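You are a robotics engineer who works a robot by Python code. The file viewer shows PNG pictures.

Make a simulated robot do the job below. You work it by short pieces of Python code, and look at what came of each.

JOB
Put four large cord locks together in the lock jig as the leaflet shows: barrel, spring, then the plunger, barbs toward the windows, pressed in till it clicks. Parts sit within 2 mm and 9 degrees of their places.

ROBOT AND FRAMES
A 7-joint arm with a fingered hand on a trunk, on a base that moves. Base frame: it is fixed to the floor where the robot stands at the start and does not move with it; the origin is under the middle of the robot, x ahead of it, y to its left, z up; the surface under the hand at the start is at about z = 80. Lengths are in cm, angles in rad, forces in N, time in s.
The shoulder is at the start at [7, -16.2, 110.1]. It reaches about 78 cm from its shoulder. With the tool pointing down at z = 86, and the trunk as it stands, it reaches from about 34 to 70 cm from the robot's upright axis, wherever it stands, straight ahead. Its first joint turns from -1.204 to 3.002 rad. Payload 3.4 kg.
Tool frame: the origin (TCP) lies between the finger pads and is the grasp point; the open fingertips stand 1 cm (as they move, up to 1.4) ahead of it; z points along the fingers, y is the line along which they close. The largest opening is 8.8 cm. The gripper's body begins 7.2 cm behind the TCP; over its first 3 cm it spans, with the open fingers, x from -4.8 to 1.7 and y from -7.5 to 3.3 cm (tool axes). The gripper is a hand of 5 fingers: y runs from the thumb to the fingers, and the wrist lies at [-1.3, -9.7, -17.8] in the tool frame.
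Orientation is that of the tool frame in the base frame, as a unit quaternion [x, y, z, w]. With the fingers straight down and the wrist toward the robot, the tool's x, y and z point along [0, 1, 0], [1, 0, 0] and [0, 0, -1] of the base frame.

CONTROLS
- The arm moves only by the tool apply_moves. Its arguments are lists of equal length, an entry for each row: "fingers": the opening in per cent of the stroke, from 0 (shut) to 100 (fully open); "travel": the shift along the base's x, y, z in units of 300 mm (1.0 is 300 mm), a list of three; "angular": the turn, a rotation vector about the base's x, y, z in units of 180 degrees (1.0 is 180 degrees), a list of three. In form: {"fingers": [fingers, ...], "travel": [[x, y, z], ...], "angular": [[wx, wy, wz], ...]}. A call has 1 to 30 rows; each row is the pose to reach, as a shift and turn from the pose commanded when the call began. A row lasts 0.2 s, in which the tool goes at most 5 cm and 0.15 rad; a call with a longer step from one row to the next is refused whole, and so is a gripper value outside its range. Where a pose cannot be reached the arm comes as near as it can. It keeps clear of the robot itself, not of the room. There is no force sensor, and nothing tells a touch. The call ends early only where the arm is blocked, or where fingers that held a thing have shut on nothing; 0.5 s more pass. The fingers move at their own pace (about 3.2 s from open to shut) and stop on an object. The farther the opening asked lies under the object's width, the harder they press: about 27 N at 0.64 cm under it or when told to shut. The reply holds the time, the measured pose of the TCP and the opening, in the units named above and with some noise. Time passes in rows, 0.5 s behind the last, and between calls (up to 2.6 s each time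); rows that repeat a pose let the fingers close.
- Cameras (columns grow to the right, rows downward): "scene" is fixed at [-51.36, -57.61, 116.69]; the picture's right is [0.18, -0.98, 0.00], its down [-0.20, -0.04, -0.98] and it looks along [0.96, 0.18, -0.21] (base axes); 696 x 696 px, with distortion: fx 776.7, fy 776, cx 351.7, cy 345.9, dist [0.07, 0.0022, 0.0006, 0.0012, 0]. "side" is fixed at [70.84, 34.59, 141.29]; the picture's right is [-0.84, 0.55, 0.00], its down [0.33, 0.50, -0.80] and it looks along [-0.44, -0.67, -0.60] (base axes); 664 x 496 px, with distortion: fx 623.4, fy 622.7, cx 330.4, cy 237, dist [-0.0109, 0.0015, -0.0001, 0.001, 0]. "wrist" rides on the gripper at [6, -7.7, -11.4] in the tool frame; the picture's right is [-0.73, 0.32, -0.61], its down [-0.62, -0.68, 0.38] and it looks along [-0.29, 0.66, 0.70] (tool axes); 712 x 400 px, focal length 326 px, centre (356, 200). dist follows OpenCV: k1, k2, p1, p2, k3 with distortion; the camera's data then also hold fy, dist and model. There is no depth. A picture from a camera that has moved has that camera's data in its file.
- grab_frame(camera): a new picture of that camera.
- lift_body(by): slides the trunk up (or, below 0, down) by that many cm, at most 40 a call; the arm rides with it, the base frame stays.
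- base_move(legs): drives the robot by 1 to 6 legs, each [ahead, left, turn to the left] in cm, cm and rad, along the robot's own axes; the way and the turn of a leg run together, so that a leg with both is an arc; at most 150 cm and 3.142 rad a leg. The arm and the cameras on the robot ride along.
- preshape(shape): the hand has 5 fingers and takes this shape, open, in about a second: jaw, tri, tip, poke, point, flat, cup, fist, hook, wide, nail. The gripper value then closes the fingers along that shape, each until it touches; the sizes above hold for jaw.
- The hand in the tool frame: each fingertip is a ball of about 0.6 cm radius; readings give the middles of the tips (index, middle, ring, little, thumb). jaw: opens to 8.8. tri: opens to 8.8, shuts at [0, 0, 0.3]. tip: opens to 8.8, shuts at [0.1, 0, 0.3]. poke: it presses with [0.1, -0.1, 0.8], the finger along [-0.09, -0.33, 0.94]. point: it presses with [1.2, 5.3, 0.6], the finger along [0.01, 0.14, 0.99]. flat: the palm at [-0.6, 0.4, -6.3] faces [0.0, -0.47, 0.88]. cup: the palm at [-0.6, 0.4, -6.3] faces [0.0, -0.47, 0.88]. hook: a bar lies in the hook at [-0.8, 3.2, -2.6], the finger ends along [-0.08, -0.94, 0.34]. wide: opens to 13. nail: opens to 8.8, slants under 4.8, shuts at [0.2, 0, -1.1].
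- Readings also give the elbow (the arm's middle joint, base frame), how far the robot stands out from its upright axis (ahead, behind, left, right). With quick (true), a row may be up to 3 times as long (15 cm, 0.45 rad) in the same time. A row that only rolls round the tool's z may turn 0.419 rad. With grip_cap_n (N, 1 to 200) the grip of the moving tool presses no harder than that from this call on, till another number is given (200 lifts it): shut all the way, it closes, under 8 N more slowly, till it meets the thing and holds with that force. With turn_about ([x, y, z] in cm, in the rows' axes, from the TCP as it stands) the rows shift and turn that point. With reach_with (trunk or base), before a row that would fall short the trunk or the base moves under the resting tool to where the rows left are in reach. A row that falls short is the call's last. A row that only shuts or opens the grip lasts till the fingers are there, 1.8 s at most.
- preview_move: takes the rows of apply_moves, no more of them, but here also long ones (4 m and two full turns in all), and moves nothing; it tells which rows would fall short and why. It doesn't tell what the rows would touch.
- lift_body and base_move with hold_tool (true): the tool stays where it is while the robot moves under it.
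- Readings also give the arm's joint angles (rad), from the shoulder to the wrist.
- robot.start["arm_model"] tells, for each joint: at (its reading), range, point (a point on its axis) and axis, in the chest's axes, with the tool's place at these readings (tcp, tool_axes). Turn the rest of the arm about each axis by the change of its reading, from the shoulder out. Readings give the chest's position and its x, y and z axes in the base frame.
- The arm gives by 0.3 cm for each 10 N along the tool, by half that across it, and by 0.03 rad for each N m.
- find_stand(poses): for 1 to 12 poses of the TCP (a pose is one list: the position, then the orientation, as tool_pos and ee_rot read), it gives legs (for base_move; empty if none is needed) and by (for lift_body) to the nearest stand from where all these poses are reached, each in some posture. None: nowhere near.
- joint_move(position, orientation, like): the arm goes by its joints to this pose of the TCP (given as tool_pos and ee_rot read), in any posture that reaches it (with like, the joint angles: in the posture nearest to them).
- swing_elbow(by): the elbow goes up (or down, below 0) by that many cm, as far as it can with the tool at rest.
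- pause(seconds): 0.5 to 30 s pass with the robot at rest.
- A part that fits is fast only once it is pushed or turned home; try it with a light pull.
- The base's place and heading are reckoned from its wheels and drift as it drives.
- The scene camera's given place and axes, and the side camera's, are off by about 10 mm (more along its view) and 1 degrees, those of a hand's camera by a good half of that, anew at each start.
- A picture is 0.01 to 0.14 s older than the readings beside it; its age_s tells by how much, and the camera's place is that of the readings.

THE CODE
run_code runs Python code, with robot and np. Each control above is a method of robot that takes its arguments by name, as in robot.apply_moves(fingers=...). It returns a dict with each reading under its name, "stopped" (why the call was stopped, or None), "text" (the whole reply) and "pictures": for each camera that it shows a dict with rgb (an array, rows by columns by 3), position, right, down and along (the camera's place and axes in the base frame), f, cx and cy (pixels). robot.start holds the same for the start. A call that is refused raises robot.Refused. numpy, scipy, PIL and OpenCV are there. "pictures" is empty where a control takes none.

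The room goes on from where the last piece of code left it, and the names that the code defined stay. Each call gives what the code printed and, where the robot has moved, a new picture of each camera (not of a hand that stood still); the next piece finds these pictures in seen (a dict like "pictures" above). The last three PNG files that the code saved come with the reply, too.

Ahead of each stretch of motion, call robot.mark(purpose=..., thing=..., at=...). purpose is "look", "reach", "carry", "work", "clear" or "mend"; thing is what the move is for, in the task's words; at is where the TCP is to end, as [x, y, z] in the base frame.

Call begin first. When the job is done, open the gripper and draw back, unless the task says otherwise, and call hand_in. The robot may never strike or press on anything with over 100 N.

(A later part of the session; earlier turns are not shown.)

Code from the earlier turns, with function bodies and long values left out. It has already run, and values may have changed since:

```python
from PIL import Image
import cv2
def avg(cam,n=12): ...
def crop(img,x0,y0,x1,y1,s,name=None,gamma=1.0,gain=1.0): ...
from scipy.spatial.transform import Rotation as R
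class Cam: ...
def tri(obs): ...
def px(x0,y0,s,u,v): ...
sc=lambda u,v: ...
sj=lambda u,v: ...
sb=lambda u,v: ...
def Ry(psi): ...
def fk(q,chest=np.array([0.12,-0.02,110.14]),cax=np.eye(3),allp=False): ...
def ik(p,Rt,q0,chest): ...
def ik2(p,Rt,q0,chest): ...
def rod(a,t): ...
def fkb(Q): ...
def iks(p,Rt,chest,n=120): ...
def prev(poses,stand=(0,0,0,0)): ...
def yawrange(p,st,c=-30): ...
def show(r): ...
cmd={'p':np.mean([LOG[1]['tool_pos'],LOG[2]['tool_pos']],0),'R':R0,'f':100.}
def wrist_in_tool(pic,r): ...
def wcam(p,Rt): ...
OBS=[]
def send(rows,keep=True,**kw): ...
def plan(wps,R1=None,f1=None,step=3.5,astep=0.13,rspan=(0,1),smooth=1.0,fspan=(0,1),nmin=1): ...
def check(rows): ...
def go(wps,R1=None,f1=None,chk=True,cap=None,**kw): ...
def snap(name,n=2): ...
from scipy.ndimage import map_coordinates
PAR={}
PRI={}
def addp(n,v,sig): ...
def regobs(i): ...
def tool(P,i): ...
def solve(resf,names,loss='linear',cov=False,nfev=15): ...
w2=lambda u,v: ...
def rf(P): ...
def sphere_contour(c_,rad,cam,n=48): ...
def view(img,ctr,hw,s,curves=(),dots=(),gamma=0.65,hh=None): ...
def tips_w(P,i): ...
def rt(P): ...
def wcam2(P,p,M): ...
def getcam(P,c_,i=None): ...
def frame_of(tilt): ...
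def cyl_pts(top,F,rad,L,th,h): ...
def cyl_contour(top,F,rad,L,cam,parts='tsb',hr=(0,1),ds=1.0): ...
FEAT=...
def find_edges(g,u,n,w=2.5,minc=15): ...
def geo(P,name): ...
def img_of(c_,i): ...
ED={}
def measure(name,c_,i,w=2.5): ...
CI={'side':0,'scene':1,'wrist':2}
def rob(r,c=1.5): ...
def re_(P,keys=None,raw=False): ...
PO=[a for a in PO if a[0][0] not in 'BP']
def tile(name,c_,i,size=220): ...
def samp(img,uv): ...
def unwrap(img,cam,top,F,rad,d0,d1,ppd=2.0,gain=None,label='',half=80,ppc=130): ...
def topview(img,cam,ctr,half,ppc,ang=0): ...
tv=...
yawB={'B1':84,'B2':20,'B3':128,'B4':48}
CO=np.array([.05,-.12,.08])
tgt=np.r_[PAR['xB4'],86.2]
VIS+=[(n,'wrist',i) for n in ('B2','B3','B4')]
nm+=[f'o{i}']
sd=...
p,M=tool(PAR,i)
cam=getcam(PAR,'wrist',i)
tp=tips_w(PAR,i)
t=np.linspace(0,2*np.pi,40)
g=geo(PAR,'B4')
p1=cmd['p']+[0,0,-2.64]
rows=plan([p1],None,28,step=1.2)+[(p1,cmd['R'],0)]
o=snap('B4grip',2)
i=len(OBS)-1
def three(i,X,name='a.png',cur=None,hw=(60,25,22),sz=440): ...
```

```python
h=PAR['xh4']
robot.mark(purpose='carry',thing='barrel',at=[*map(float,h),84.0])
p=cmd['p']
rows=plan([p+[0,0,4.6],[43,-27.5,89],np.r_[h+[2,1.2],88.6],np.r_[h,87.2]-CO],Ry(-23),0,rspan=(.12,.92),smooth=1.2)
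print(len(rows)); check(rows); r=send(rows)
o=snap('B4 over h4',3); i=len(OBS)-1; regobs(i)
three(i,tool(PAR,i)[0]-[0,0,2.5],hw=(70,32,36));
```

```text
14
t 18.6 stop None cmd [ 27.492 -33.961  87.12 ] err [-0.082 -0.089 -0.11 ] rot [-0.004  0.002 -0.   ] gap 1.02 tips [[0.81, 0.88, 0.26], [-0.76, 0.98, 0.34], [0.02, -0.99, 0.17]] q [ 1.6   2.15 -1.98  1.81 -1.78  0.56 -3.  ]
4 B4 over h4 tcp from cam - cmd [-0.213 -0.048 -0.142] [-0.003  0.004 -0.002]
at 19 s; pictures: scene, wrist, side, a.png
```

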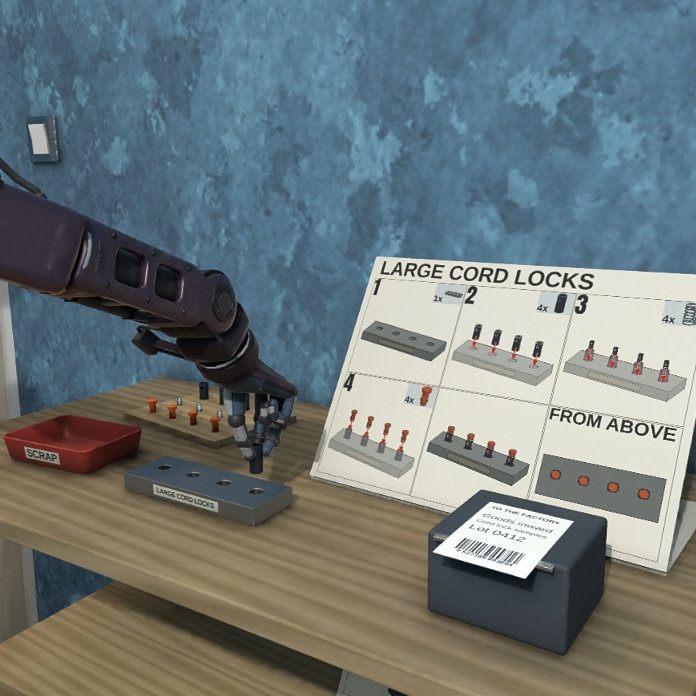

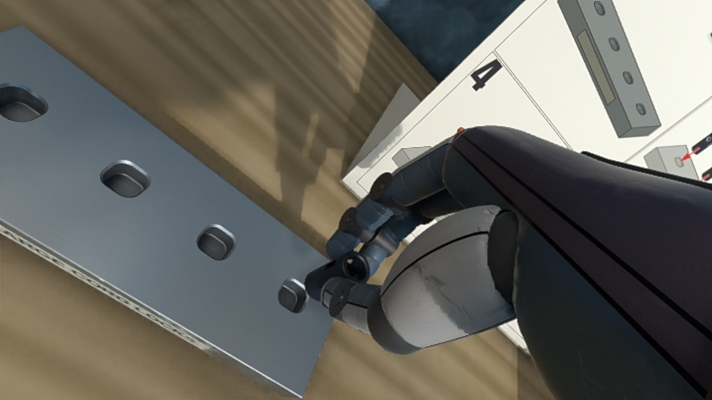

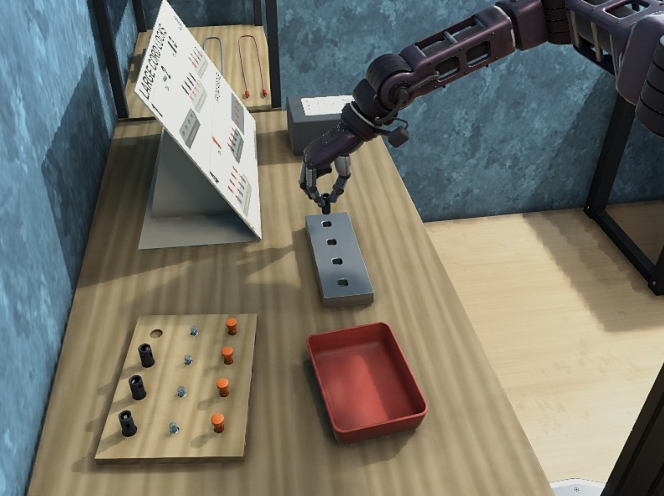

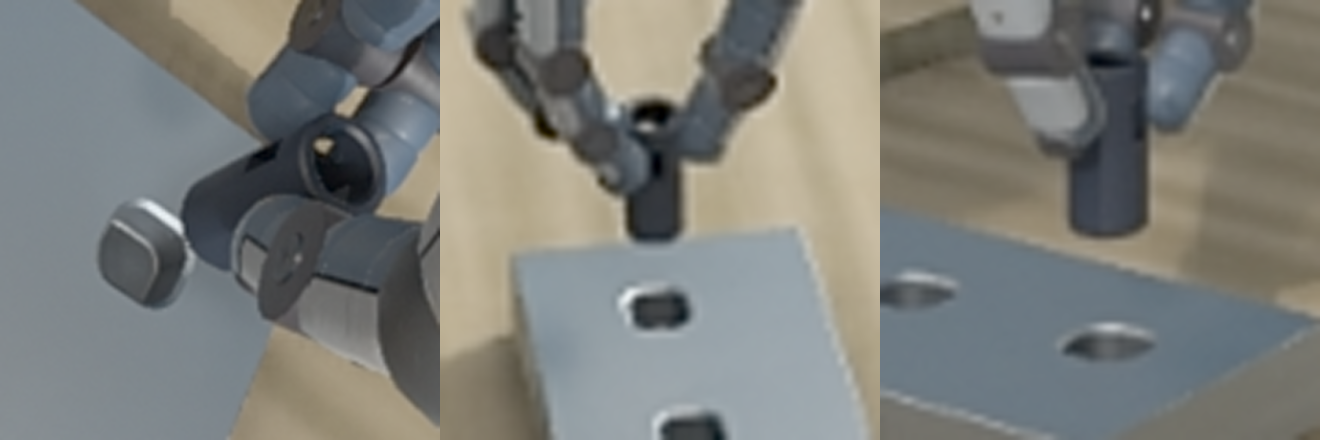

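```python
cam=getcam(PAR,'wrist',4)
tv=[topview(img_of('wrist',4),cam,np.r_[PAR[f'xh{k}'],PAR['zs'][0]],1.3,120,ang=-23) for k in (1,2,3,4)]
tv2=[topview(img_of('side',None),getcam(PAR,'side'),np.r_[PAR[f'xh{k}'],PAR['zs'][0]],1.3,120,ang=-23) for k in (1,2,3,4)]
a=(255*(np.clip(np.vstack([np.hstack(tv),np.hstack(tv2)]),0,255)/255)**.7).astype(np.uint8).copy()
for k in range(4):
    for j in range(2): cv2.drawMarker(a,(156+312*k,156+312*j),(0,255,0),0,20)
Image.fromarray(a).save('a.png')
crop(img_of('wrist',4),0,10,350,400,3,'b.png',gamma=.8);
```

```text
at 19 s; pictures: a.png, b.png
```

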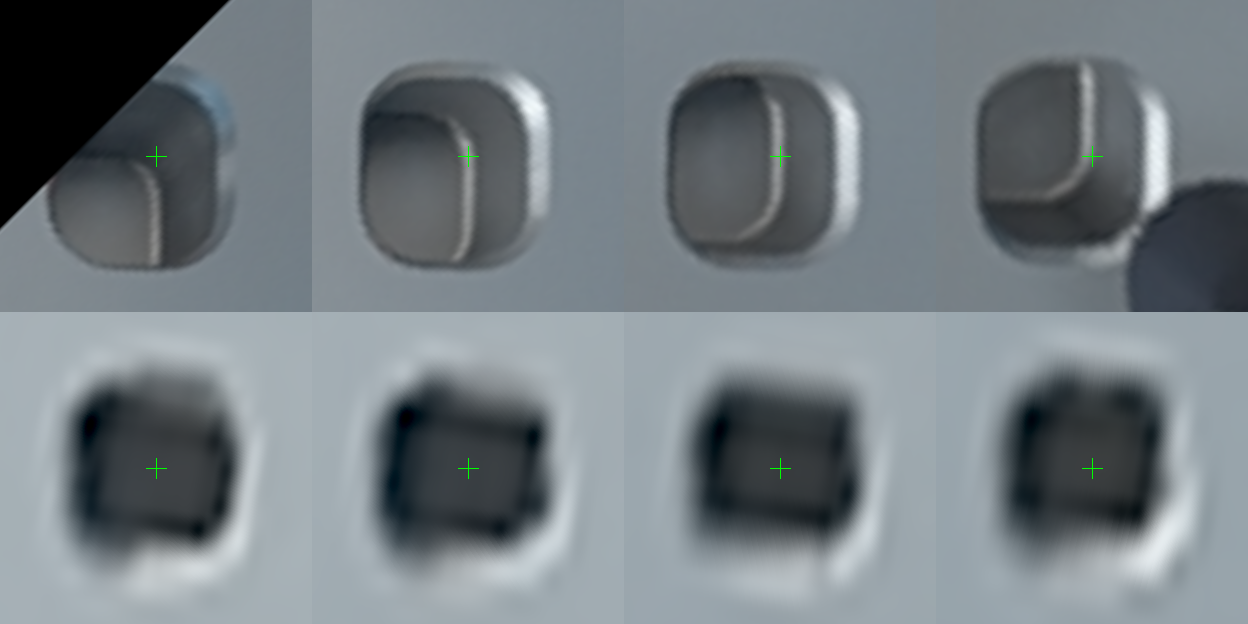

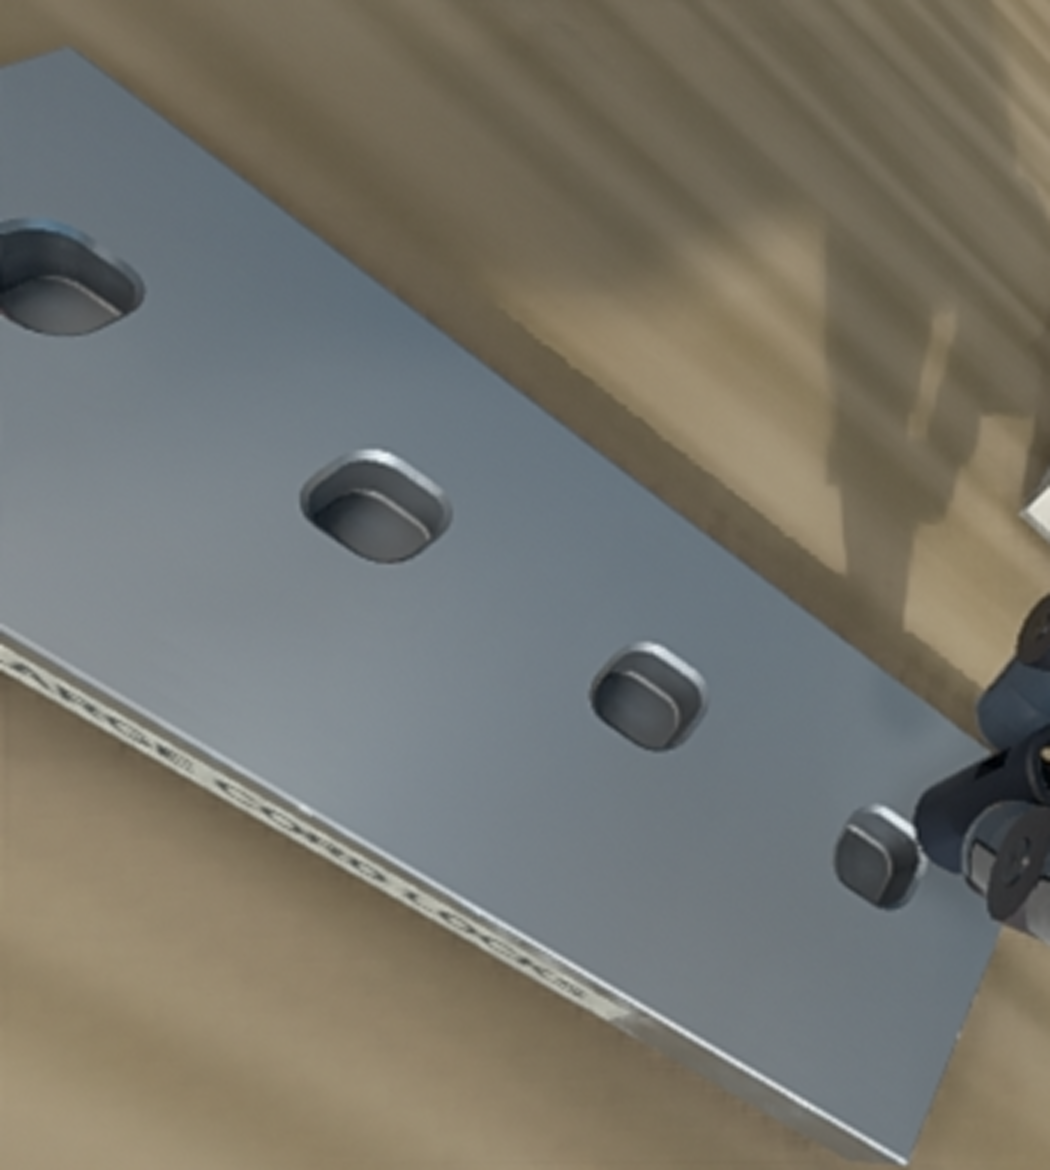

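```python
ca,sa=np.cos(np.radians(-23)),np.sin(np.radians(-23))
for k,(a,b) in {1:(-.117,-.08),2:(-.104,-.075),3:(-.125,-.07),4:(-.146,-.05)}.items():
    X=np.r_[PAR[f'xh{k}']+[ca*a-sa*b,sa*a+ca*b],PAR['zs'][0]]; PO+=[(f'h{k}','wrist',4,cam.proj(X))]*(2 if k>1 else 1)
PO+=[('jD','wrist',4,px(0,10,3,68,46)),('jB','wrist',4,px(0,10,3,908,1163))]
VIS+=[(n,'wrist',3) for n in ('B2','B3')]; nm+=['o3','o4']
for v in VIS: measure(*v,w=2.5)
sd=solve(lambda P:np.r_[rf(P),rt(P),re_(P)],nm,nfev=6)
for n in ['side','scene','wrist','foc','o0','o1','o2','o3','o4','zs','dimB','xh1','xh2','xh3','xh4']: print(n,PAR[n],sd[n])
print((rf(PAR)*.5).reshape(-1,2)[-9:].T)
tv=[]
for n,i in (('B2',3),('B2',2),('B3',3),('B1',1)):
    a=topview(img_of('wrist',i),getcam(PAR,'wrist',i),geo(PAR,n)[0],1.0,160,ang=yawB[n]); a=(255*(np.clip(a,0,255)/255)**.55).astype(np.uint8).copy()
    for r_ in (.74,.5): cv2.circle(a,(160,160),int(r_*160),(0,255,0),1,cv2.LINE_AA)
    tv.append(a)
Image.fromarray(np.hstack(tv)).save('a.png')
```

```text
side [-0.125 -0.551 -0.489  0.013 -0.003  0.008] [0.217 0.321 0.332 0.003 0.002 0.002]
scene [-1.012 -0.641 -0.262  0.003  0.003 -0.02 ] [0.609 0.289 0.302 0.002 0.002 0.002]
wrist [-0.339  0.822  0.383 -0.005  0.001 -0.001] [0.044 0.047 0.047 0.002 0.002 0.002]
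foc [ 0.001 -0.002 -0.004] [0.005 0.006 0.003]
o0 [ 0.02  -0.018  0.011 -0.    -0.    -0.   ] [0.032 0.033 0.034 0.001 0.001 0.001]
o1 [-0.008 -0.009 -0.019 -0.     0.     0.   ] [0.022 0.022 0.023 0.001 0.001 0.001]
o2 [ 0.001  0.035  0.022  0.    -0.    -0.   ] [0.024 0.025 0.026 0.001 0.001 0.001]
o3 [-0.018  0.004 -0.016 -0.     0.     0.   ] [0.026 0.027 0.027 0.001 0.001 0.001]
o4 [ 0.005 -0.009  0.005 -0.     0.     0.   ] [0.038 0.037 0.037 0.001 0.001 0.001]
zs [82.125 81.084 83.16  83.836] [0.058 0.055 0.046 0.047]
dimB [ 0.745 83.96 ] [0.003 0.5  ]
xh1 [ 33.077 -20.881] [0.057 0.053]
xh2 [ 31.194 -25.267] [0.052 0.049]
xh3 [ 29.304 -29.666] [0.05  0.052]
xh4 [ 27.393 -34.093] [0.051 0.059]
[[-0.045 -0.045 -0.045 -0.018 -0.018  0.035  0.035  0.095  0.093]
 [ 0.014  0.028  0.028  0.013  0.013 -0.006 -0.006 -0.037 -0.078]]
at 19 s; pictures: a.png
```

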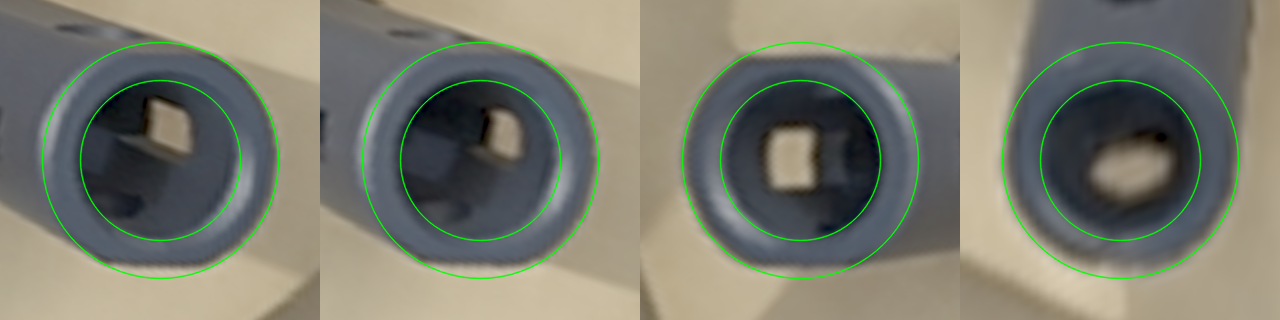

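```python
def rfun(rad,th):
    if isinstance(rad,tuple): return np.minimum(rad[0],rad[1]/np.maximum(1e-6,np.abs(np.sin(th-rad[2]))))
    return rad+0*th
def cyl_pts(top,F,rad,L,th,h):
    r_=rfun(rad,th); return top+np.stack([r_*np.cos(th),r_*np.sin(th),-h*L],-1)@F.T
def cyl_contour(top,F,rad,L,cam,parts='tsb',hr=(0,1),ds=1.0):
    c=F.T@(cam.pos-top); a0=np.arctan2(c[1],c[0]); tt=np.linspace(-np.pi,np.pi,721); r_=rfun(rad,tt+a0)
    an=r_*np.sin(tt)/(np.hypot(c[0],c[1])-r_*np.cos(tt)); t1=a0+tt[np.argmin(an)]; t2=a0+tt[np.argmax(an)]
    sc_=cam.K[0,0]/((top-cam.pos)@cam.M[2]); th=[];h=[];dth=[];dh=[]
    na=max(6,int(np.pi*r_.mean()*sc_*0.85/ds))
    if 't' in parts: t=np.linspace(t2,t1+2*np.pi,na); th+=list(t);h+=[0]*na;dth+=[1]*na;dh+=[0]*na
    if 'n' in parts: t=np.linspace(t1,t2,na); th+=list(t);h+=[0]*na;dth+=[1]*na;dh+=[0]*na
    if 'b' in parts: t=np.linspace(t1,t2,na); th+=list(t);h+=[1]*na;dth+=[1]*na;dh+=[0]*na
    if 's' in parts:
        ln=np.linalg.norm(np.diff(cam.proj(np.array([top,top-F[:,2]*L])),axis=0))*(hr[1]-hr[0]); ns=max(2,int(ln/ds))
        for t in (t1,t2): th+=[t]*ns; h+=list(np.linspace(*hr,ns)); dth+=[0]*ns; dh+=[1]*ns
    th,h,dth,dh=map(lambda a:np.array(a,float),(th,h,dth,dh))
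    u=cam.proj(cyl_pts(top,F,rad,L,th,h)); t=cam.proj(cyl_pts(top,F,rad,L,th+1e-3*dth,h+1e-3*dh))-u
    n=np.stack([t[:,1],-t[:,0]],1); n/=np.linalg.norm(n,axis=1)[:,None]
    n*=np.sign(np.sum(n*(u-cam.proj(cyl_pts(top,F,0,L,th,h))),1))[:,None]
    return th,h,u,n
addp('dimB',[0.74,0.65,3.2],[.03,.03,.3])
HELD={}
def geo(P,name):
    if name in HELD:   # free pose: top xyz, tilt
        x=P['x'+name]
        if name[0]=='B': return x[:3],frame_of(x[3:5]),(P['dimB'][0],P['dimB'][1],np.radians(HELD[name])),P['dimB'][2]
    if name[0]=='B': return np.r_[P['x'+name],P['zs'][3]],frame_of(P['t'+name]),(P['dimB'][0],P['dimB'][1],np.radians(yawB[name])),P['zs'][3]-P['zs'][1]
    if name[0]=='P': return np.r_[P['x'+name],P['zs'][2]-.04],frame_of(P['t'+name]),P['dimP'][0],P['dimP'][2]
def clear_of_fingers(u,cam,i,m=1.5,rr=(.62,.62,.74)):
    p,M=tool(PAR,i); tp=np.array(OBS[i]['r']['fingertips'])[[0,1,4]]; ok=np.ones(len(u),bool); d=cam.ray(u)
    for j,(t,b) in enumerate(zip(tp,([0,.75,-.65],[0,.75,-.65],[.1,-.5,-.85]))):
        for s_ in np.arange(0,2.1,.4):
            c=p+M@(t+np.array(b)*s_)-cam.pos; D=np.linalg.norm(c)
            ok&=np.linalg.norm(np.cross(d,c),axis=1)>rr[j]+.08*s_+m*D/cam.K[0,0]
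    return ok
def measure_held(name,c_,i,w=2.5):
    cam=getcam(PAR,c_,i); g=geo(PAR,name)
    th,h,u,n=cyl_contour(*g,cam,'sb',(0.15,0.96))
    off,con=find_edges(FEAT['dark'](img_of(c_,i)),u,n,w,minc=10)
    ok=np.isfinite(off)&clear_of_fingers(u,cam,i); ED[name,c_,i]=dict(th=th[ok],h=h[ok],n=n[ok],q=(u+n*off[:,None])[ok])
def show_fit(name,i,fn='a.png'):
    T=[];g=geo(PAR,name);t=np.linspace(0,2*np.pi,60)
    for c_,hw in (('wrist',44),('side',20),('scene',20)):
        cam=getcam(PAR,c_,i)
        T.append(view(img_of(c_,i),cam.proj(g[0]-g[1][:,2]*1.5),hw,220//hw,[cam.proj(cyl_pts(*g,t,t*0+h)) for h in (0,1)]+[cam.proj(cyl_pts(g[0],g[1],.48,1,t,t*0))],ED[name,c_,i]['q'] if (name,c_,i) in ED else (),gamma=.55))
    a=np.hstack(T)
    if fn: Image.fromarray(a).save(fn)
    return a
i=4;p,M=tool(PAR,i); HELD['Bh4']=67; addp('xBh4',np.r_[p+M@[0,.1,-.4],0,0],[.3,.3,.06,.05,.05]); nm+=['xBh4']
for it in range(2):
    for v in VIS: measure(*v,w=2)
    for c_ in CI: measure_held('Bh4',c_,4,w=3 if it==0 else 2)
    sd=solve(lambda P:np.r_[rf(P),rt(P),re_(P)],nm,nfev=5)
for n in ['side','scene','wrist','foc','bias','o4','zs','dimB','xh1','xh4','xBh4']: print(n,PAR[n],sd[n])
g=geo(PAR,'Bh4'); bot=g[0]-g[1][:,2]*g[3]; p,M=tool(PAR,i)
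print('bottom',bot,'minus hole',bot[:2]-PAR['xh4'],'top in tool',M.T@(g[0]-p),'bottom in tool',M.T@(bot-p))
show_fit('Bh4',4)
Image.fromarray(np.hstack([unwrap(img_of(c_,i),getcam(PAR,c_,i),g[0],g[1],g[2],0,1.7,label=c_)[0] for c_ in CI])).save('b.png')
```

```text
side [-0.236 -0.699 -0.623  0.013 -0.004  0.008] [0.209 0.314 0.319 0.003 0.002 0.002]
scene [-1.052 -0.656 -0.256  0.003  0.003 -0.02 ] [0.596 0.267 0.271 0.002 0.002 0.002]
wrist [-0.348  0.803  0.375 -0.006  0.002 -0.001] [0.043 0.046 0.046 0.002 0.002 0.002]
foc [-0.001 -0.001 -0.001] [0.005 0.006 0.003]
bias [-0.212 -0.16  -0.388 -0.3   -0.217 -0.187] [0.054 0.05  0.064 0.104 0.108 0.14 ]
o4 [ 0.013 -0.005  0.004  0.    -0.     0.   ] [0.038 0.037 0.037 0.001 0.001 0.001]
zs [82.112 81.085 83.156 83.835] [0.055 0.054 0.045 0.045]
dimB [0.748 0.683 3.041] [0.003 0.003 0.079]
xh1 [ 33.101 -20.882] [0.054 0.052]
xh4 [ 27.412 -34.096] [0.05  0.057]
xBh4 [ 27.569 -34.157  87.446   0.039  -0.006] [0.058 0.065 0.059 0.014 0.017]
bottom [ 27.449 -34.14   84.408] minus hole [ 0.038 -0.044] top in tool [-0.038  0.202 -0.407] bottom in tool [-0.054  0.09   2.632]
at 19 s; pictures: a.png, b.png
```

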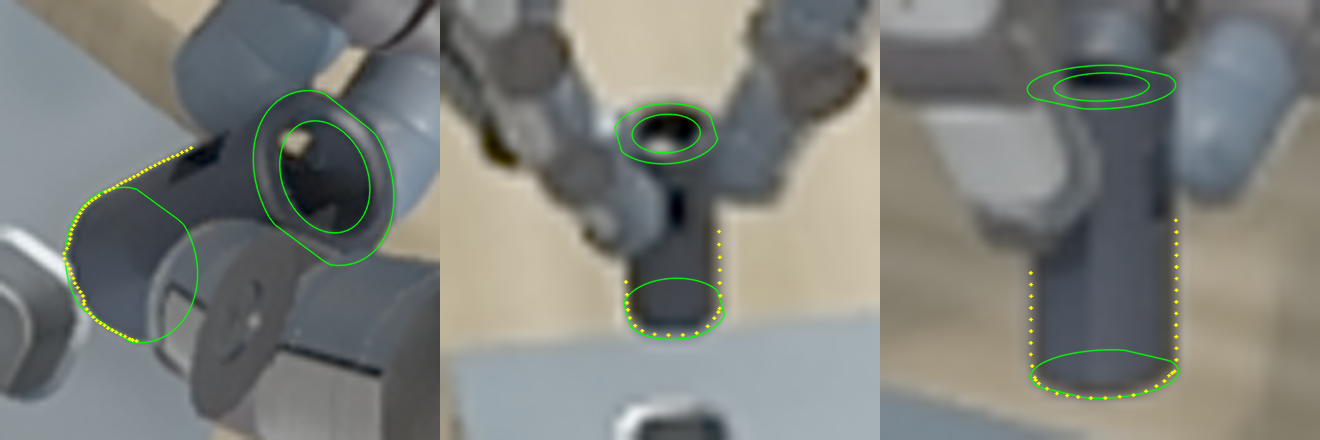

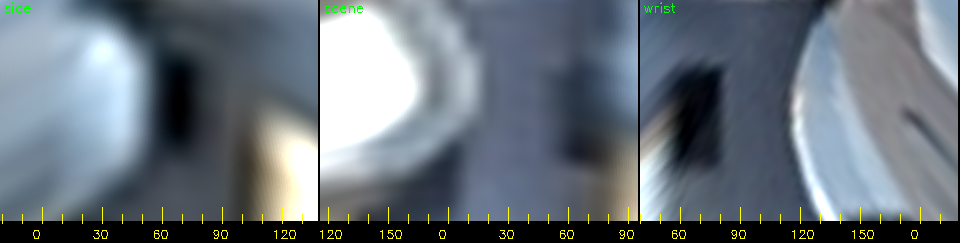

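```python
def aim(i,pt,axis,target,dyaw=0,k=1.0):
    """commanded pose that brings the held point pt to target with axis upright"""
    p,M=tool(PAR,i); dR=R.from_euler('z',dyaw,degrees=True)*R.from_rotvec(k*np.cross(axis,[0,0,1.]))
    pn=np.array(target)-dR.apply(pt-p); c=OBS[i]['cmd']
    return c['p']+(pn-p),dR*c['R']
pc_,Rc=aim(4,bot,g[1][:,2],np.r_[PAR['xh4'],PAR['zs'][0]+0.25],k=0.8)
r=go([pc_],Rc,0,step=0.8)
o=snap('B4 mouth',2); i=len(OBS)-1; regobs(i)
def carry_over(name_old,i0,name,i):
    p0,M0=tool(PAR,i0); p,M=tool(PAR,i); g=geo(PAR,name_old); dM=M@M0.T; ax=dM@g[1][:,2]
    HELD[name]=HELD[name_old]+np.degrees(R.from_matrix(dM).as_rotvec()[2]); addp('x'+name,np.r_[p+dM@(g[0]-p0),ax[:2]],[.2,.2,.06,.04,.04])
# locate the wrist camera on the jig by matching top views of free holes to those of picture 4
REFH={k:topview(img_of('wrist',4),getcam(PAR,'wrist',4),np.r_[PAR[f'xh{k}'],PAR['zs'][0]],1.3,120,ang=-23) for k in (2,3)}
def hole_outline(k,n=80,a=.815,b=.875):
    t=np.linspace(0,2*np.pi,n,endpoint=False); e=2/3.0
    A=a*np.sign(np.cos(t))*np.abs(np.cos(t))**e; B=b*np.sign(np.sin(t))*np.abs(np.sin(t))**e
    return np.c_[PAR[f'xh{k}'][0]+ca*A-sa*B,PAR[f'xh{k}'][1]+sa*A+ca*B,PAR['zs'][0]+0*t]
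carry_over('Bh4',4,'Bh5',i)
for it in range(2):
    for c_ in CI: measure_held('Bh5',c_,i,w=2)
    ks=[('Bh5','wrist',i)]+[('Bh5','scene',i)]
    sd=solve(lambda P:re_(P,ks),['xBh5'],nfev=5)
g=geo(PAR,'Bh5'); bot=g[0]-g[1][:,2]*g[3]; print(PAR['xBh5'],bot,bot[:2]-PAR['xh4'])
show_fit('Bh5',i)
cam=getcam(PAR,'wrist',i)
Image.fromarray(view(img_of('wrist',i),(225,210),135,4,[cam.proj(hole_outline(k)) for k in (2,3,4)],hh=100)).save('b.png')
for c_ in CI: ED.pop(('Bh5',c_,i))
```

```text
t 19.6 stop None cmd [ 27.372 -33.905  85.071] err [-0.022  0.055  0.179] rot [ 0.003  0.001 -0.003] gap 1.02 tips [[0.81, 0.88, 0.26], [-0.76, 0.98, 0.34], [0.02, -0.99, 0.17]] q [ 1.53  2.13 -2.02  1.8  -1.78  0.42 -2.97]
5 B4 mouth tcp from cam - cmd [-0.083  0.063  0.118] [ 0.     0.002 -0.001]
[ 27.472 -34.012  85.615  -0.007  -0.01 ] [ 27.494 -33.982  82.574] [0.083 0.114]
at 20 s; pictures: scene, wrist, side, a.png, b.png
```

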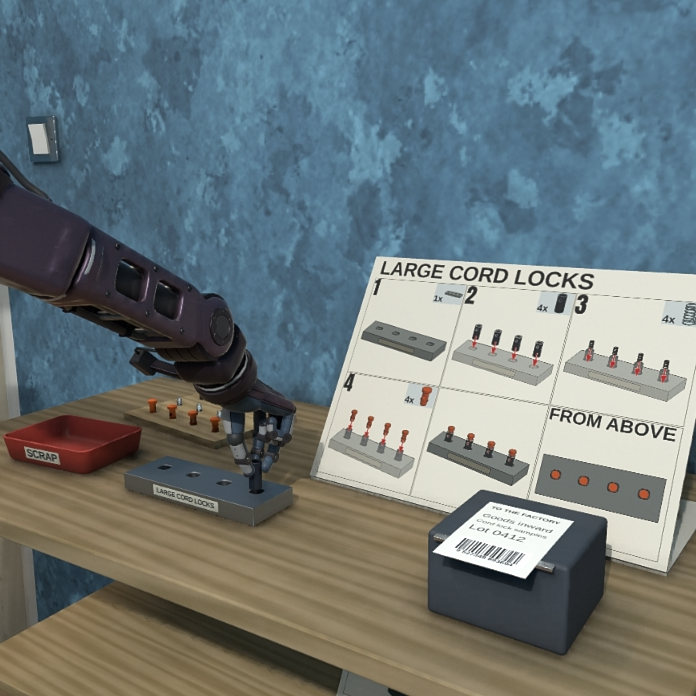

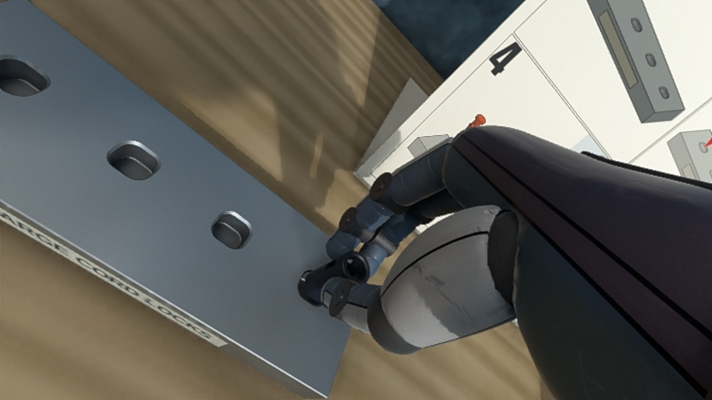

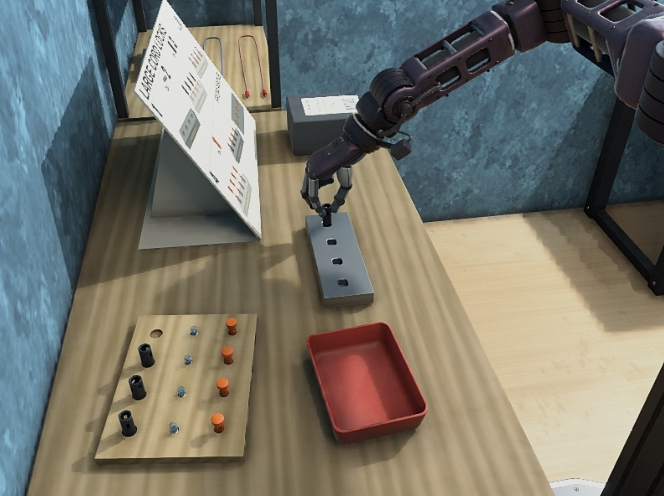

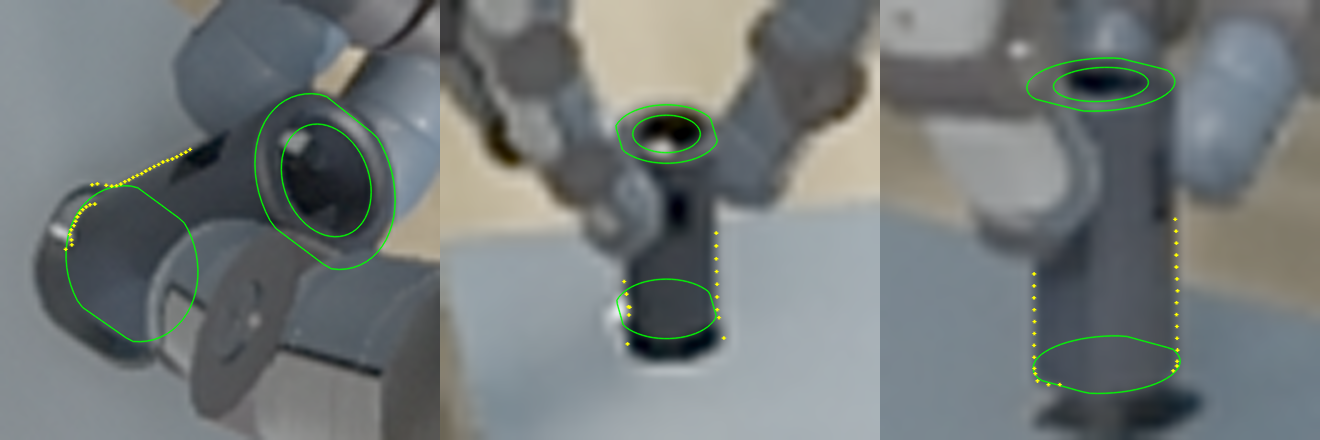

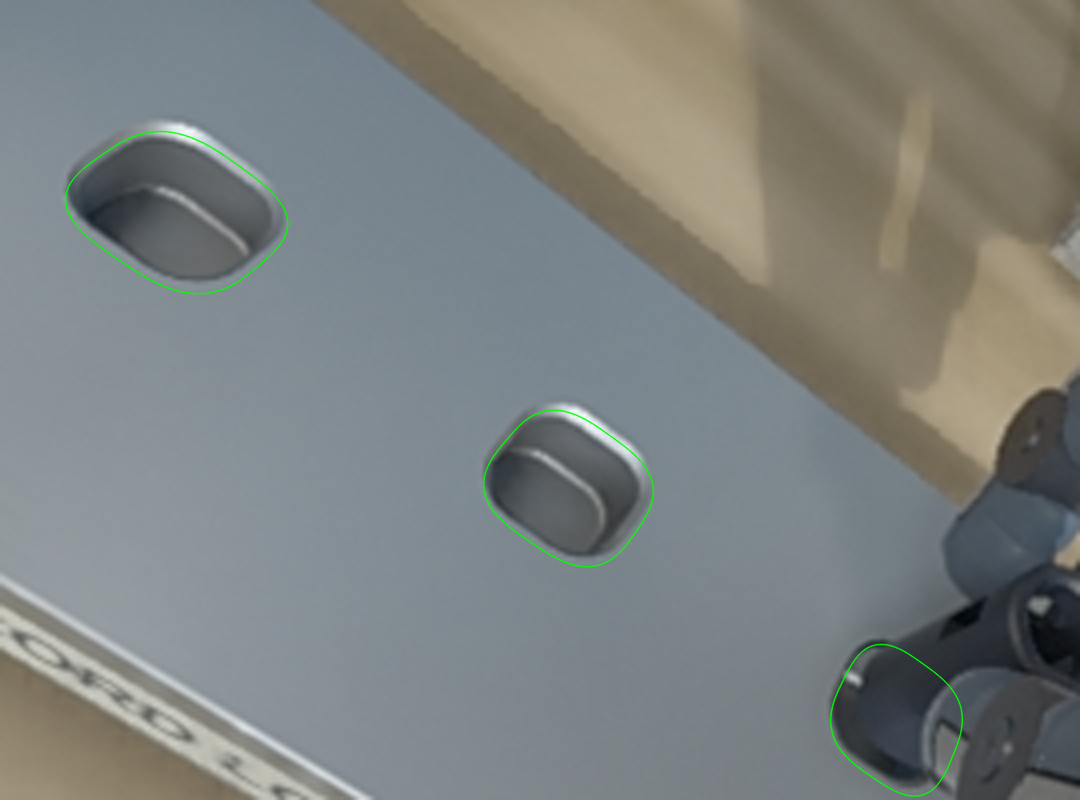

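```python
addp('dimH',[.815,.875,3.0],[.03,.03,.5])
def hole_pts(P,k,t):
    a,b,e=P['dimH']; r_=(np.abs(np.cos(t)/a)**e+np.abs(np.sin(t)/b)**e)**(-1/e); A=r_*np.cos(t);B=r_*np.sin(t)
    return np.c_[P[f'xh{k}'][0]+ca*A-sa*B,P[f'xh{k}'][1]+sa*A+ca*B,P['zs'][0]+0*t]
HD={}
def measure_hole(k,i,w=4):
    cam=getcam(PAR,'wrist',i); t=np.linspace(0,2*np.pi,64,endpoint=False); u=cam.proj(hole_pts(PAR,k,t)); tg=cam.proj(hole_pts(PAR,k,t+1e-3))-u
    n=np.stack([tg[:,1],-tg[:,0]],1); n/=np.linalg.norm(n,axis=1)[:,None]; n*=np.sign(np.sum(n*(u-u.mean(0)),1))[:,None]
    g=img_of('wrist',i).mean(2); s_=np.arange(w+3,-w-2,-.125); q=u[:,None]+n[:,None]*s_[None,:,None]
    pr=map_coordinates(g,[q[...,1],q[...,0]],order=1,mode='nearest'); off=np.full(len(t),np.nan)
    for j in range(len(t)):
        if pr[j,:20].std()>2.5 or not(8<u[j,0]<700 and 8<u[j,1]<391): continue
        d=pr[j]-pr[j,:20].mean(); z=np.where(np.abs(d)>16)[0]
        if len(z)==0 or z[0]>len(s_)-12: continue
        z=z[0]; d=d*np.sign(d[z]); pk=d[z:z+12].max()
        if pk<22: continue
        z=max(1,z-8)+np.where(d[max(1,z-8):]>pk/2)[0][0]; off[j]=s_[z-1]-.125*(pk/2-d[z-1])/(d[z]-d[z-1])
    ok=np.isfinite(off)&clear_of_fingers(u,cam,i,4); HD[k,i]=dict(t=t[ok],n=n[ok],q=(u+n*off[:,None])[ok])
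def rh(P,keys=None,raw=False):
    keys=keys or list(HD); cams={i:getcam(P,'wrist',i) for i in {k[1] for k in keys}}; out=[]
    for k,i in keys:
        e=HD[k,i]; d=np.sum((cams[i].proj(hole_pts(P,k,e['t']))-e['q'])*e['n'],1); out.append(d if raw else rob(d/.4)*.6)
    return out if raw else np.concatenate(out)
for j in range(6): PRI[f'o{j}']=(np.zeros(6),np.array([.06,.06,.06,.0012,.0012,.0012]))
PO=[a for a in PO if not(a[0][0]=='h' and a[1]=='wrist')]
nm+=['o5','dimH']
for it in range(2):
    for i in (4,5):
        for k in (1,2,3): measure_hole(k,i)
    sd=solve(lambda P:np.r_[rf(P),rt(P),re_(P),rh(P)],nm,nfev=5)
for n in ['wrist','foc','dimH','zs','xh1','xh2','xh3','xh4','xBh4']: print(n,PAR[n],sd[n])
print([(len(d),np.std(d).round(2)) for d in rh(PAR,raw=True)])
for j in range(6):
    o=OBS[j];p,M=tool(PAR,j); print(j,'fit-cmd',p-o['cmd']['p'],R.from_matrix(M@o['cmd']['R'].as_matrix().T).as_rotvec(),'read-cmd',o['r']['tool_pos']-o['cmd']['p'],'cam',o['pt']-o['cmd']['p'])
carry_over('Bh4',4,'Bh5',5); g=geo(PAR,'Bh5'); bot=g[0]-g[1][:,2]*g[3]; print(bot,bot[:2]-PAR['xh4'],bot[:2]-(2*PAR['xh3']-PAR['xh2']),g[1][:,2])
cam=getcam(PAR,'wrist',5); t=np.linspace(0,2*np.pi,60)
Image.fromarray(view(img_of('wrist',5),(225,225),135,4,[cam.proj(hole_pts(PAR,k,t)) for k in (2,3,4)],np.vstack([HD[k,5]['q'] for k in (2,3)]),hh=95)).save('b.png')
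```

```text
wrist [-0.358  0.811  0.382 -0.005  0.002 -0.001] [0.047 0.053 0.05  0.002 0.002 0.002]
foc [-0.001 -0.001 -0.001] [0.005 0.006 0.003]
dimH [0.801 0.871 2.918] [0.005 0.005 0.073]
zs [82.14  81.098 83.169 83.84 ] [0.057 0.057 0.049 0.051]
xh1 [ 33.125 -20.879] [0.053 0.052]
xh2 [ 31.243 -25.27 ] [0.049 0.049]
xh3 [ 29.341 -29.663] [0.048 0.05 ]
xh4 [ 27.479 -34.08 ] [0.096 0.08 ]
xBh4 [ 27.618 -34.141  87.447   0.039  -0.006] [0.06  0.067 0.059 0.014 0.017]
[(35, np.float64(1.58)), (60, np.float64(0.98)), (62, np.float64(0.83)), (35, np.float64(1.75)), (58, np.float64(1.22)), (62, np.float64(0.83))]
0 fit-cmd [ 0.097 -0.103  0.094] [-0.003  0.001  0.   ] read-cmd [0.13 0.02 0.08] cam [ 0.06  -0.167  0.054]
1 fit-cmd [ 0.027 -0.159  0.084] [ 0.001  0.007 -0.   ] read-cmd [ 0.03 -0.11  0.19] cam [ 0.043 -0.224  0.043]
2 fit-cmd [ 0.048 -0.129 -0.026] [-0.001  0.002  0.001] read-cmd [ 0.04  -0.141 -0.09 ] cam [ 0.057 -0.23  -0.048]
3 fit-cmd [-0.009 -0.074 -0.047] [-0.001 -0.     0.001] read-cmd [ 0.    -0.021 -0.09 ] cam [ 0.022 -0.132 -0.041]
4 fit-cmd [-0.045 -0.065 -0.054] [-0.003  0.003 -0.001] read-cmd [-0.082 -0.089 -0.11 ] cam [-0.213 -0.048 -0.142]
5 fit-cmd [-0.072 -0.004  0.1  ] [ 0.001  0.002 -0.001] read-cmd [-0.022  0.055  0.179] cam [-0.083  0.063  0.118]
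[ 27.439 -34.005  82.541] [-0.039  0.075] [0.   0.05] [ 0.007 -0.006  1.   ]
at 20 s; pictures: b.png
```

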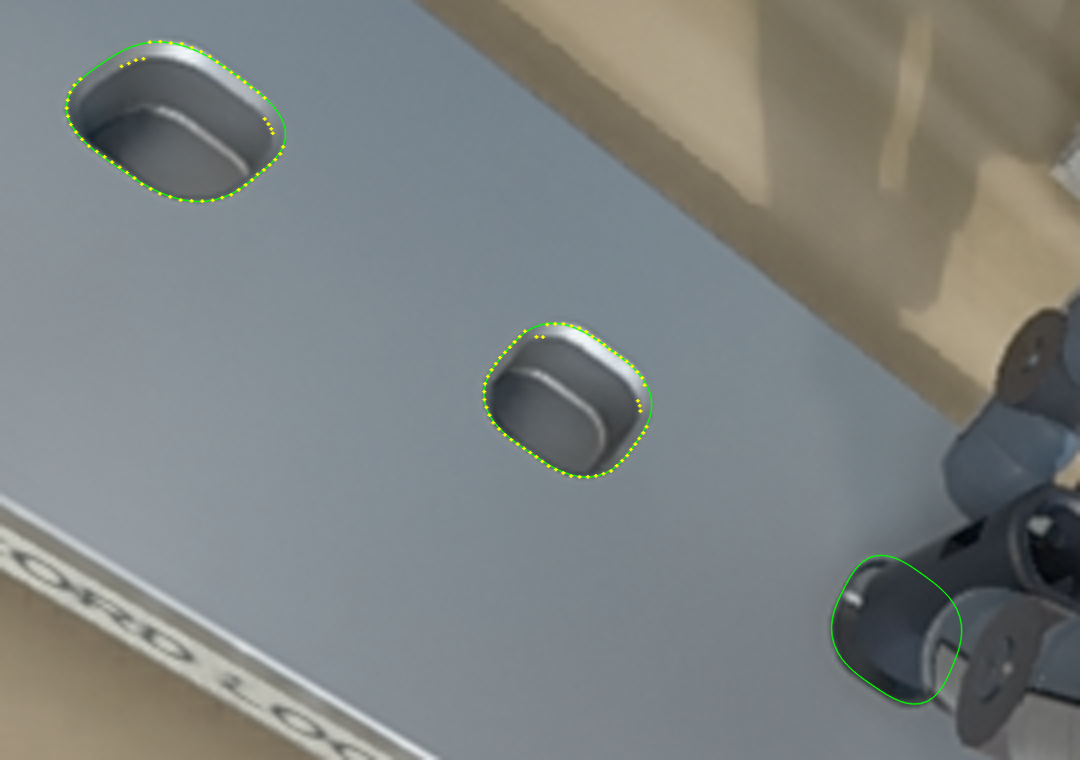

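```python
p=cmd['p']+[0,-.06,0]
r=send([(p-[0,0,d],cmd['R'],0) for d in (.2,.45,.8,1.2,1.5,1.7)])
o=snap('B4 in',2); i=len(OBS)-1
def regobs(i):
    o=OBS[i]; o['p0']=0.3*o['pt']+0.3*np.array(o['r']['tool_pos'])+0.4*(o['cmd']['p']+CO)
    o['M0']=R.concatenate([R.from_matrix(o['Mt']),R.from_quat(o['r']['ee_rot'])]).mean().as_matrix()
    addp(f'o{i}',np.zeros(6),[.06,.06,.06,.0012,.0012,.0012])
CO=np.array([0,-.08,0.02]); regobs(i)
def locate(i,holes=(),parts=()):
    for it in range(2):
        for k in holes: measure_hole(k,i)
        for n in parts: measure(n,'wrist',i,w=4 if it==0 else 2)
        hk=[(k,i) for k in holes]; ek=[(n,'wrist',i) for n in parts]
        solve(lambda P:np.r_[rh(P,hk) if hk else [],re_(P,ek) if ek else []],[f'o{i}'],nfev=8)
    o=OBS[i];p,M=tool(PAR,i); print('located',i,'fit-cmd',p-o['cmd']['p'],R.from_matrix(M@o['cmd']['R'].as_matrix().T).as_rotvec(),'res',[float(np.median(np.abs(d)).round(2)) for d in (rh(PAR,hk,True) if hk else [])+(re_(PAR,ek,True) if ek else []) if len(d)])
locate(i,(1,2,3))
carry_over('Bh4',4,'Bh6',i); print(PAR['xBh6']); show_fit('Bh6',i);
```

```text
t 21.3 stop None cmd [ 27.372 -33.965  83.371] err [0.058 0.065 0.179] rot [ 0.003  0.001 -0.003] gap 1.02 tips [[0.64, 0.94, 0.29], [-0.71, 0.99, 0.24], [0.02, -0.99, 0.17]] q [ 1.34  2.05 -2.04  1.75 -1.8   0.23 -2.86]
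6 B4 in tcp from cam - cmd [-0.188 -0.1    0.254] [ 0.001  0.002 -0.002]
located 6 fit-cmd [-0.066 -0.078  0.211] [ 0.001  0.002 -0.001] res [0.16, 0.16, 0.11]
[ 27.464 -34.157  83.968   0.007  -0.006]
at 21 s; pictures: scene, wrist, side, a.png
```

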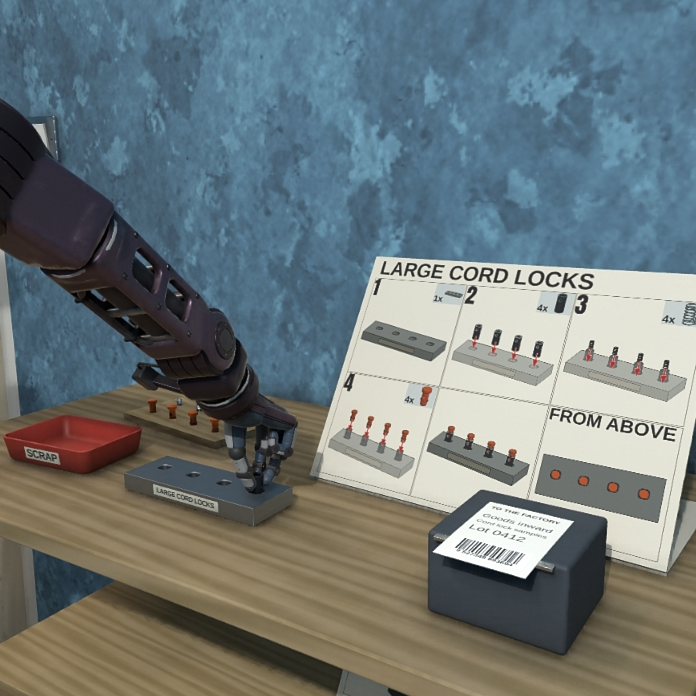

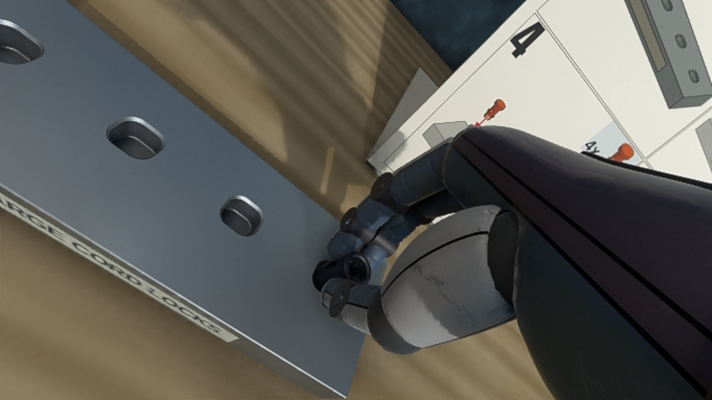

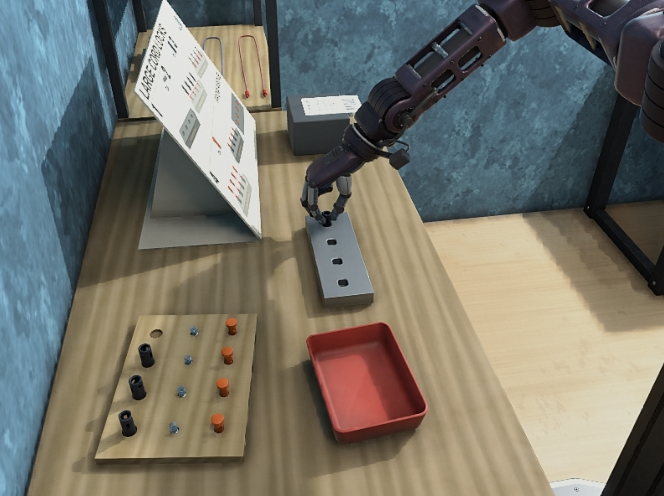

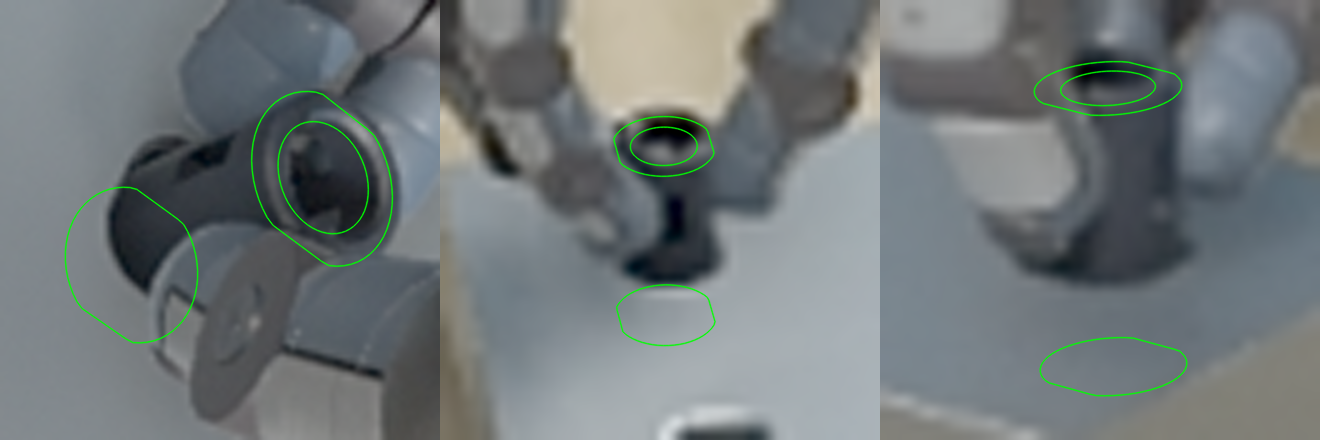

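```python
def release(up=3.0,f=27):
    robot.mark(purpose='clear',thing=THING,at=[float(a) for a in cmd['p']+[0,0,up]])
    return [(cmd['p'].copy(),cmd['R'],f)]
THING='barrel'
def grasp_pose(xy,z,psi,off=(-.02,.12)):
    Rt=Ry(psi); return np.r_[xy,z]-Rt.apply([off[0],off[1],0])-CO,Rt
pg,Rg=grasp_pose(PAR['xB3'],83.47,-52)
print(prev([(cmd['p']+[0,0,4],-23),([43,-26.5,89],-40),(pg+[0,0,4],-52),(pg,-52),(pg+[0,0,4],-52),([45,-23,88.5],-85),(np.r_[PAR['xh2'],87],-113),(np.r_[PAR['xh2'],83.4],-113)]))
r=send(release())
robot.mark(purpose='reach',thing='barrel',at=[float(a) for a in pg])
rows=plan([cmd['p']+[0,0,4.2],[43,-26.5,88.5],pg+[0,0,4.5],pg],Rg,30,rspan=(.08,.8),smooth=1.1); print(len(rows)); check(rows)
r=send(rows)
o=snap('B3 around',2); i=len(OBS)-1; regobs(i); locate(i,(),('B1','B2'))
p,M=tool(PAR,i); print('top in tool',M.T@(geo(PAR,'B3')[0]-p))
crop(o['scene']['rgb'],225,460,290,510,10,'a.png',gamma=.6);
```

```text
would fall short: row 7, 8 (row 7: joint 3, 6 at its end (1 is at the shoulder); short by 13.5 cm and 0.471 rad; another posture of the arm reaches the last pose; with reach_with the robot looks for a place from which the rows are in reach)
t 23.4 stop None cmd [ 27.372 -33.965  83.371] err [0.098 0.035 0.169] rot [ 0.002  0.003 -0.003] gap 2.21 tips [[0.77, 1.78, 0.38], [-0.77, 1.81, 0.25], [-0.03, -1.89, 0.34]] q [ 1.35  2.04 -2.04  1.75 -1.82  0.23 -2.84]
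16
t 27.9 stop None cmd [ 61.266 -22.09   83.45 ] err [-0.006  0.09   0.03 ] rot [0.006 0.002 0.001] gap 2.35 tips [[0.77, 1.78, 0.38], [-0.66, 1.88, 0.24], [-0.02, -1.99, 0.37]] q [ 1.4   0.97 -1.83  1.18 -2.22  0.97 -1.66]
7 B3 around tcp from cam - cmd [-0.011 -0.094 -0.02 ] [0.004 0.004 0.002]
located 7 fit-cmd [-0.083 -0.044  0.033] [0.005 0.003 0.002] res [0.12, 0.16]
top in tool [ 0.023  0.197 -0.358]
at 28 s; pictures: scene, wrist, side, a.png
```

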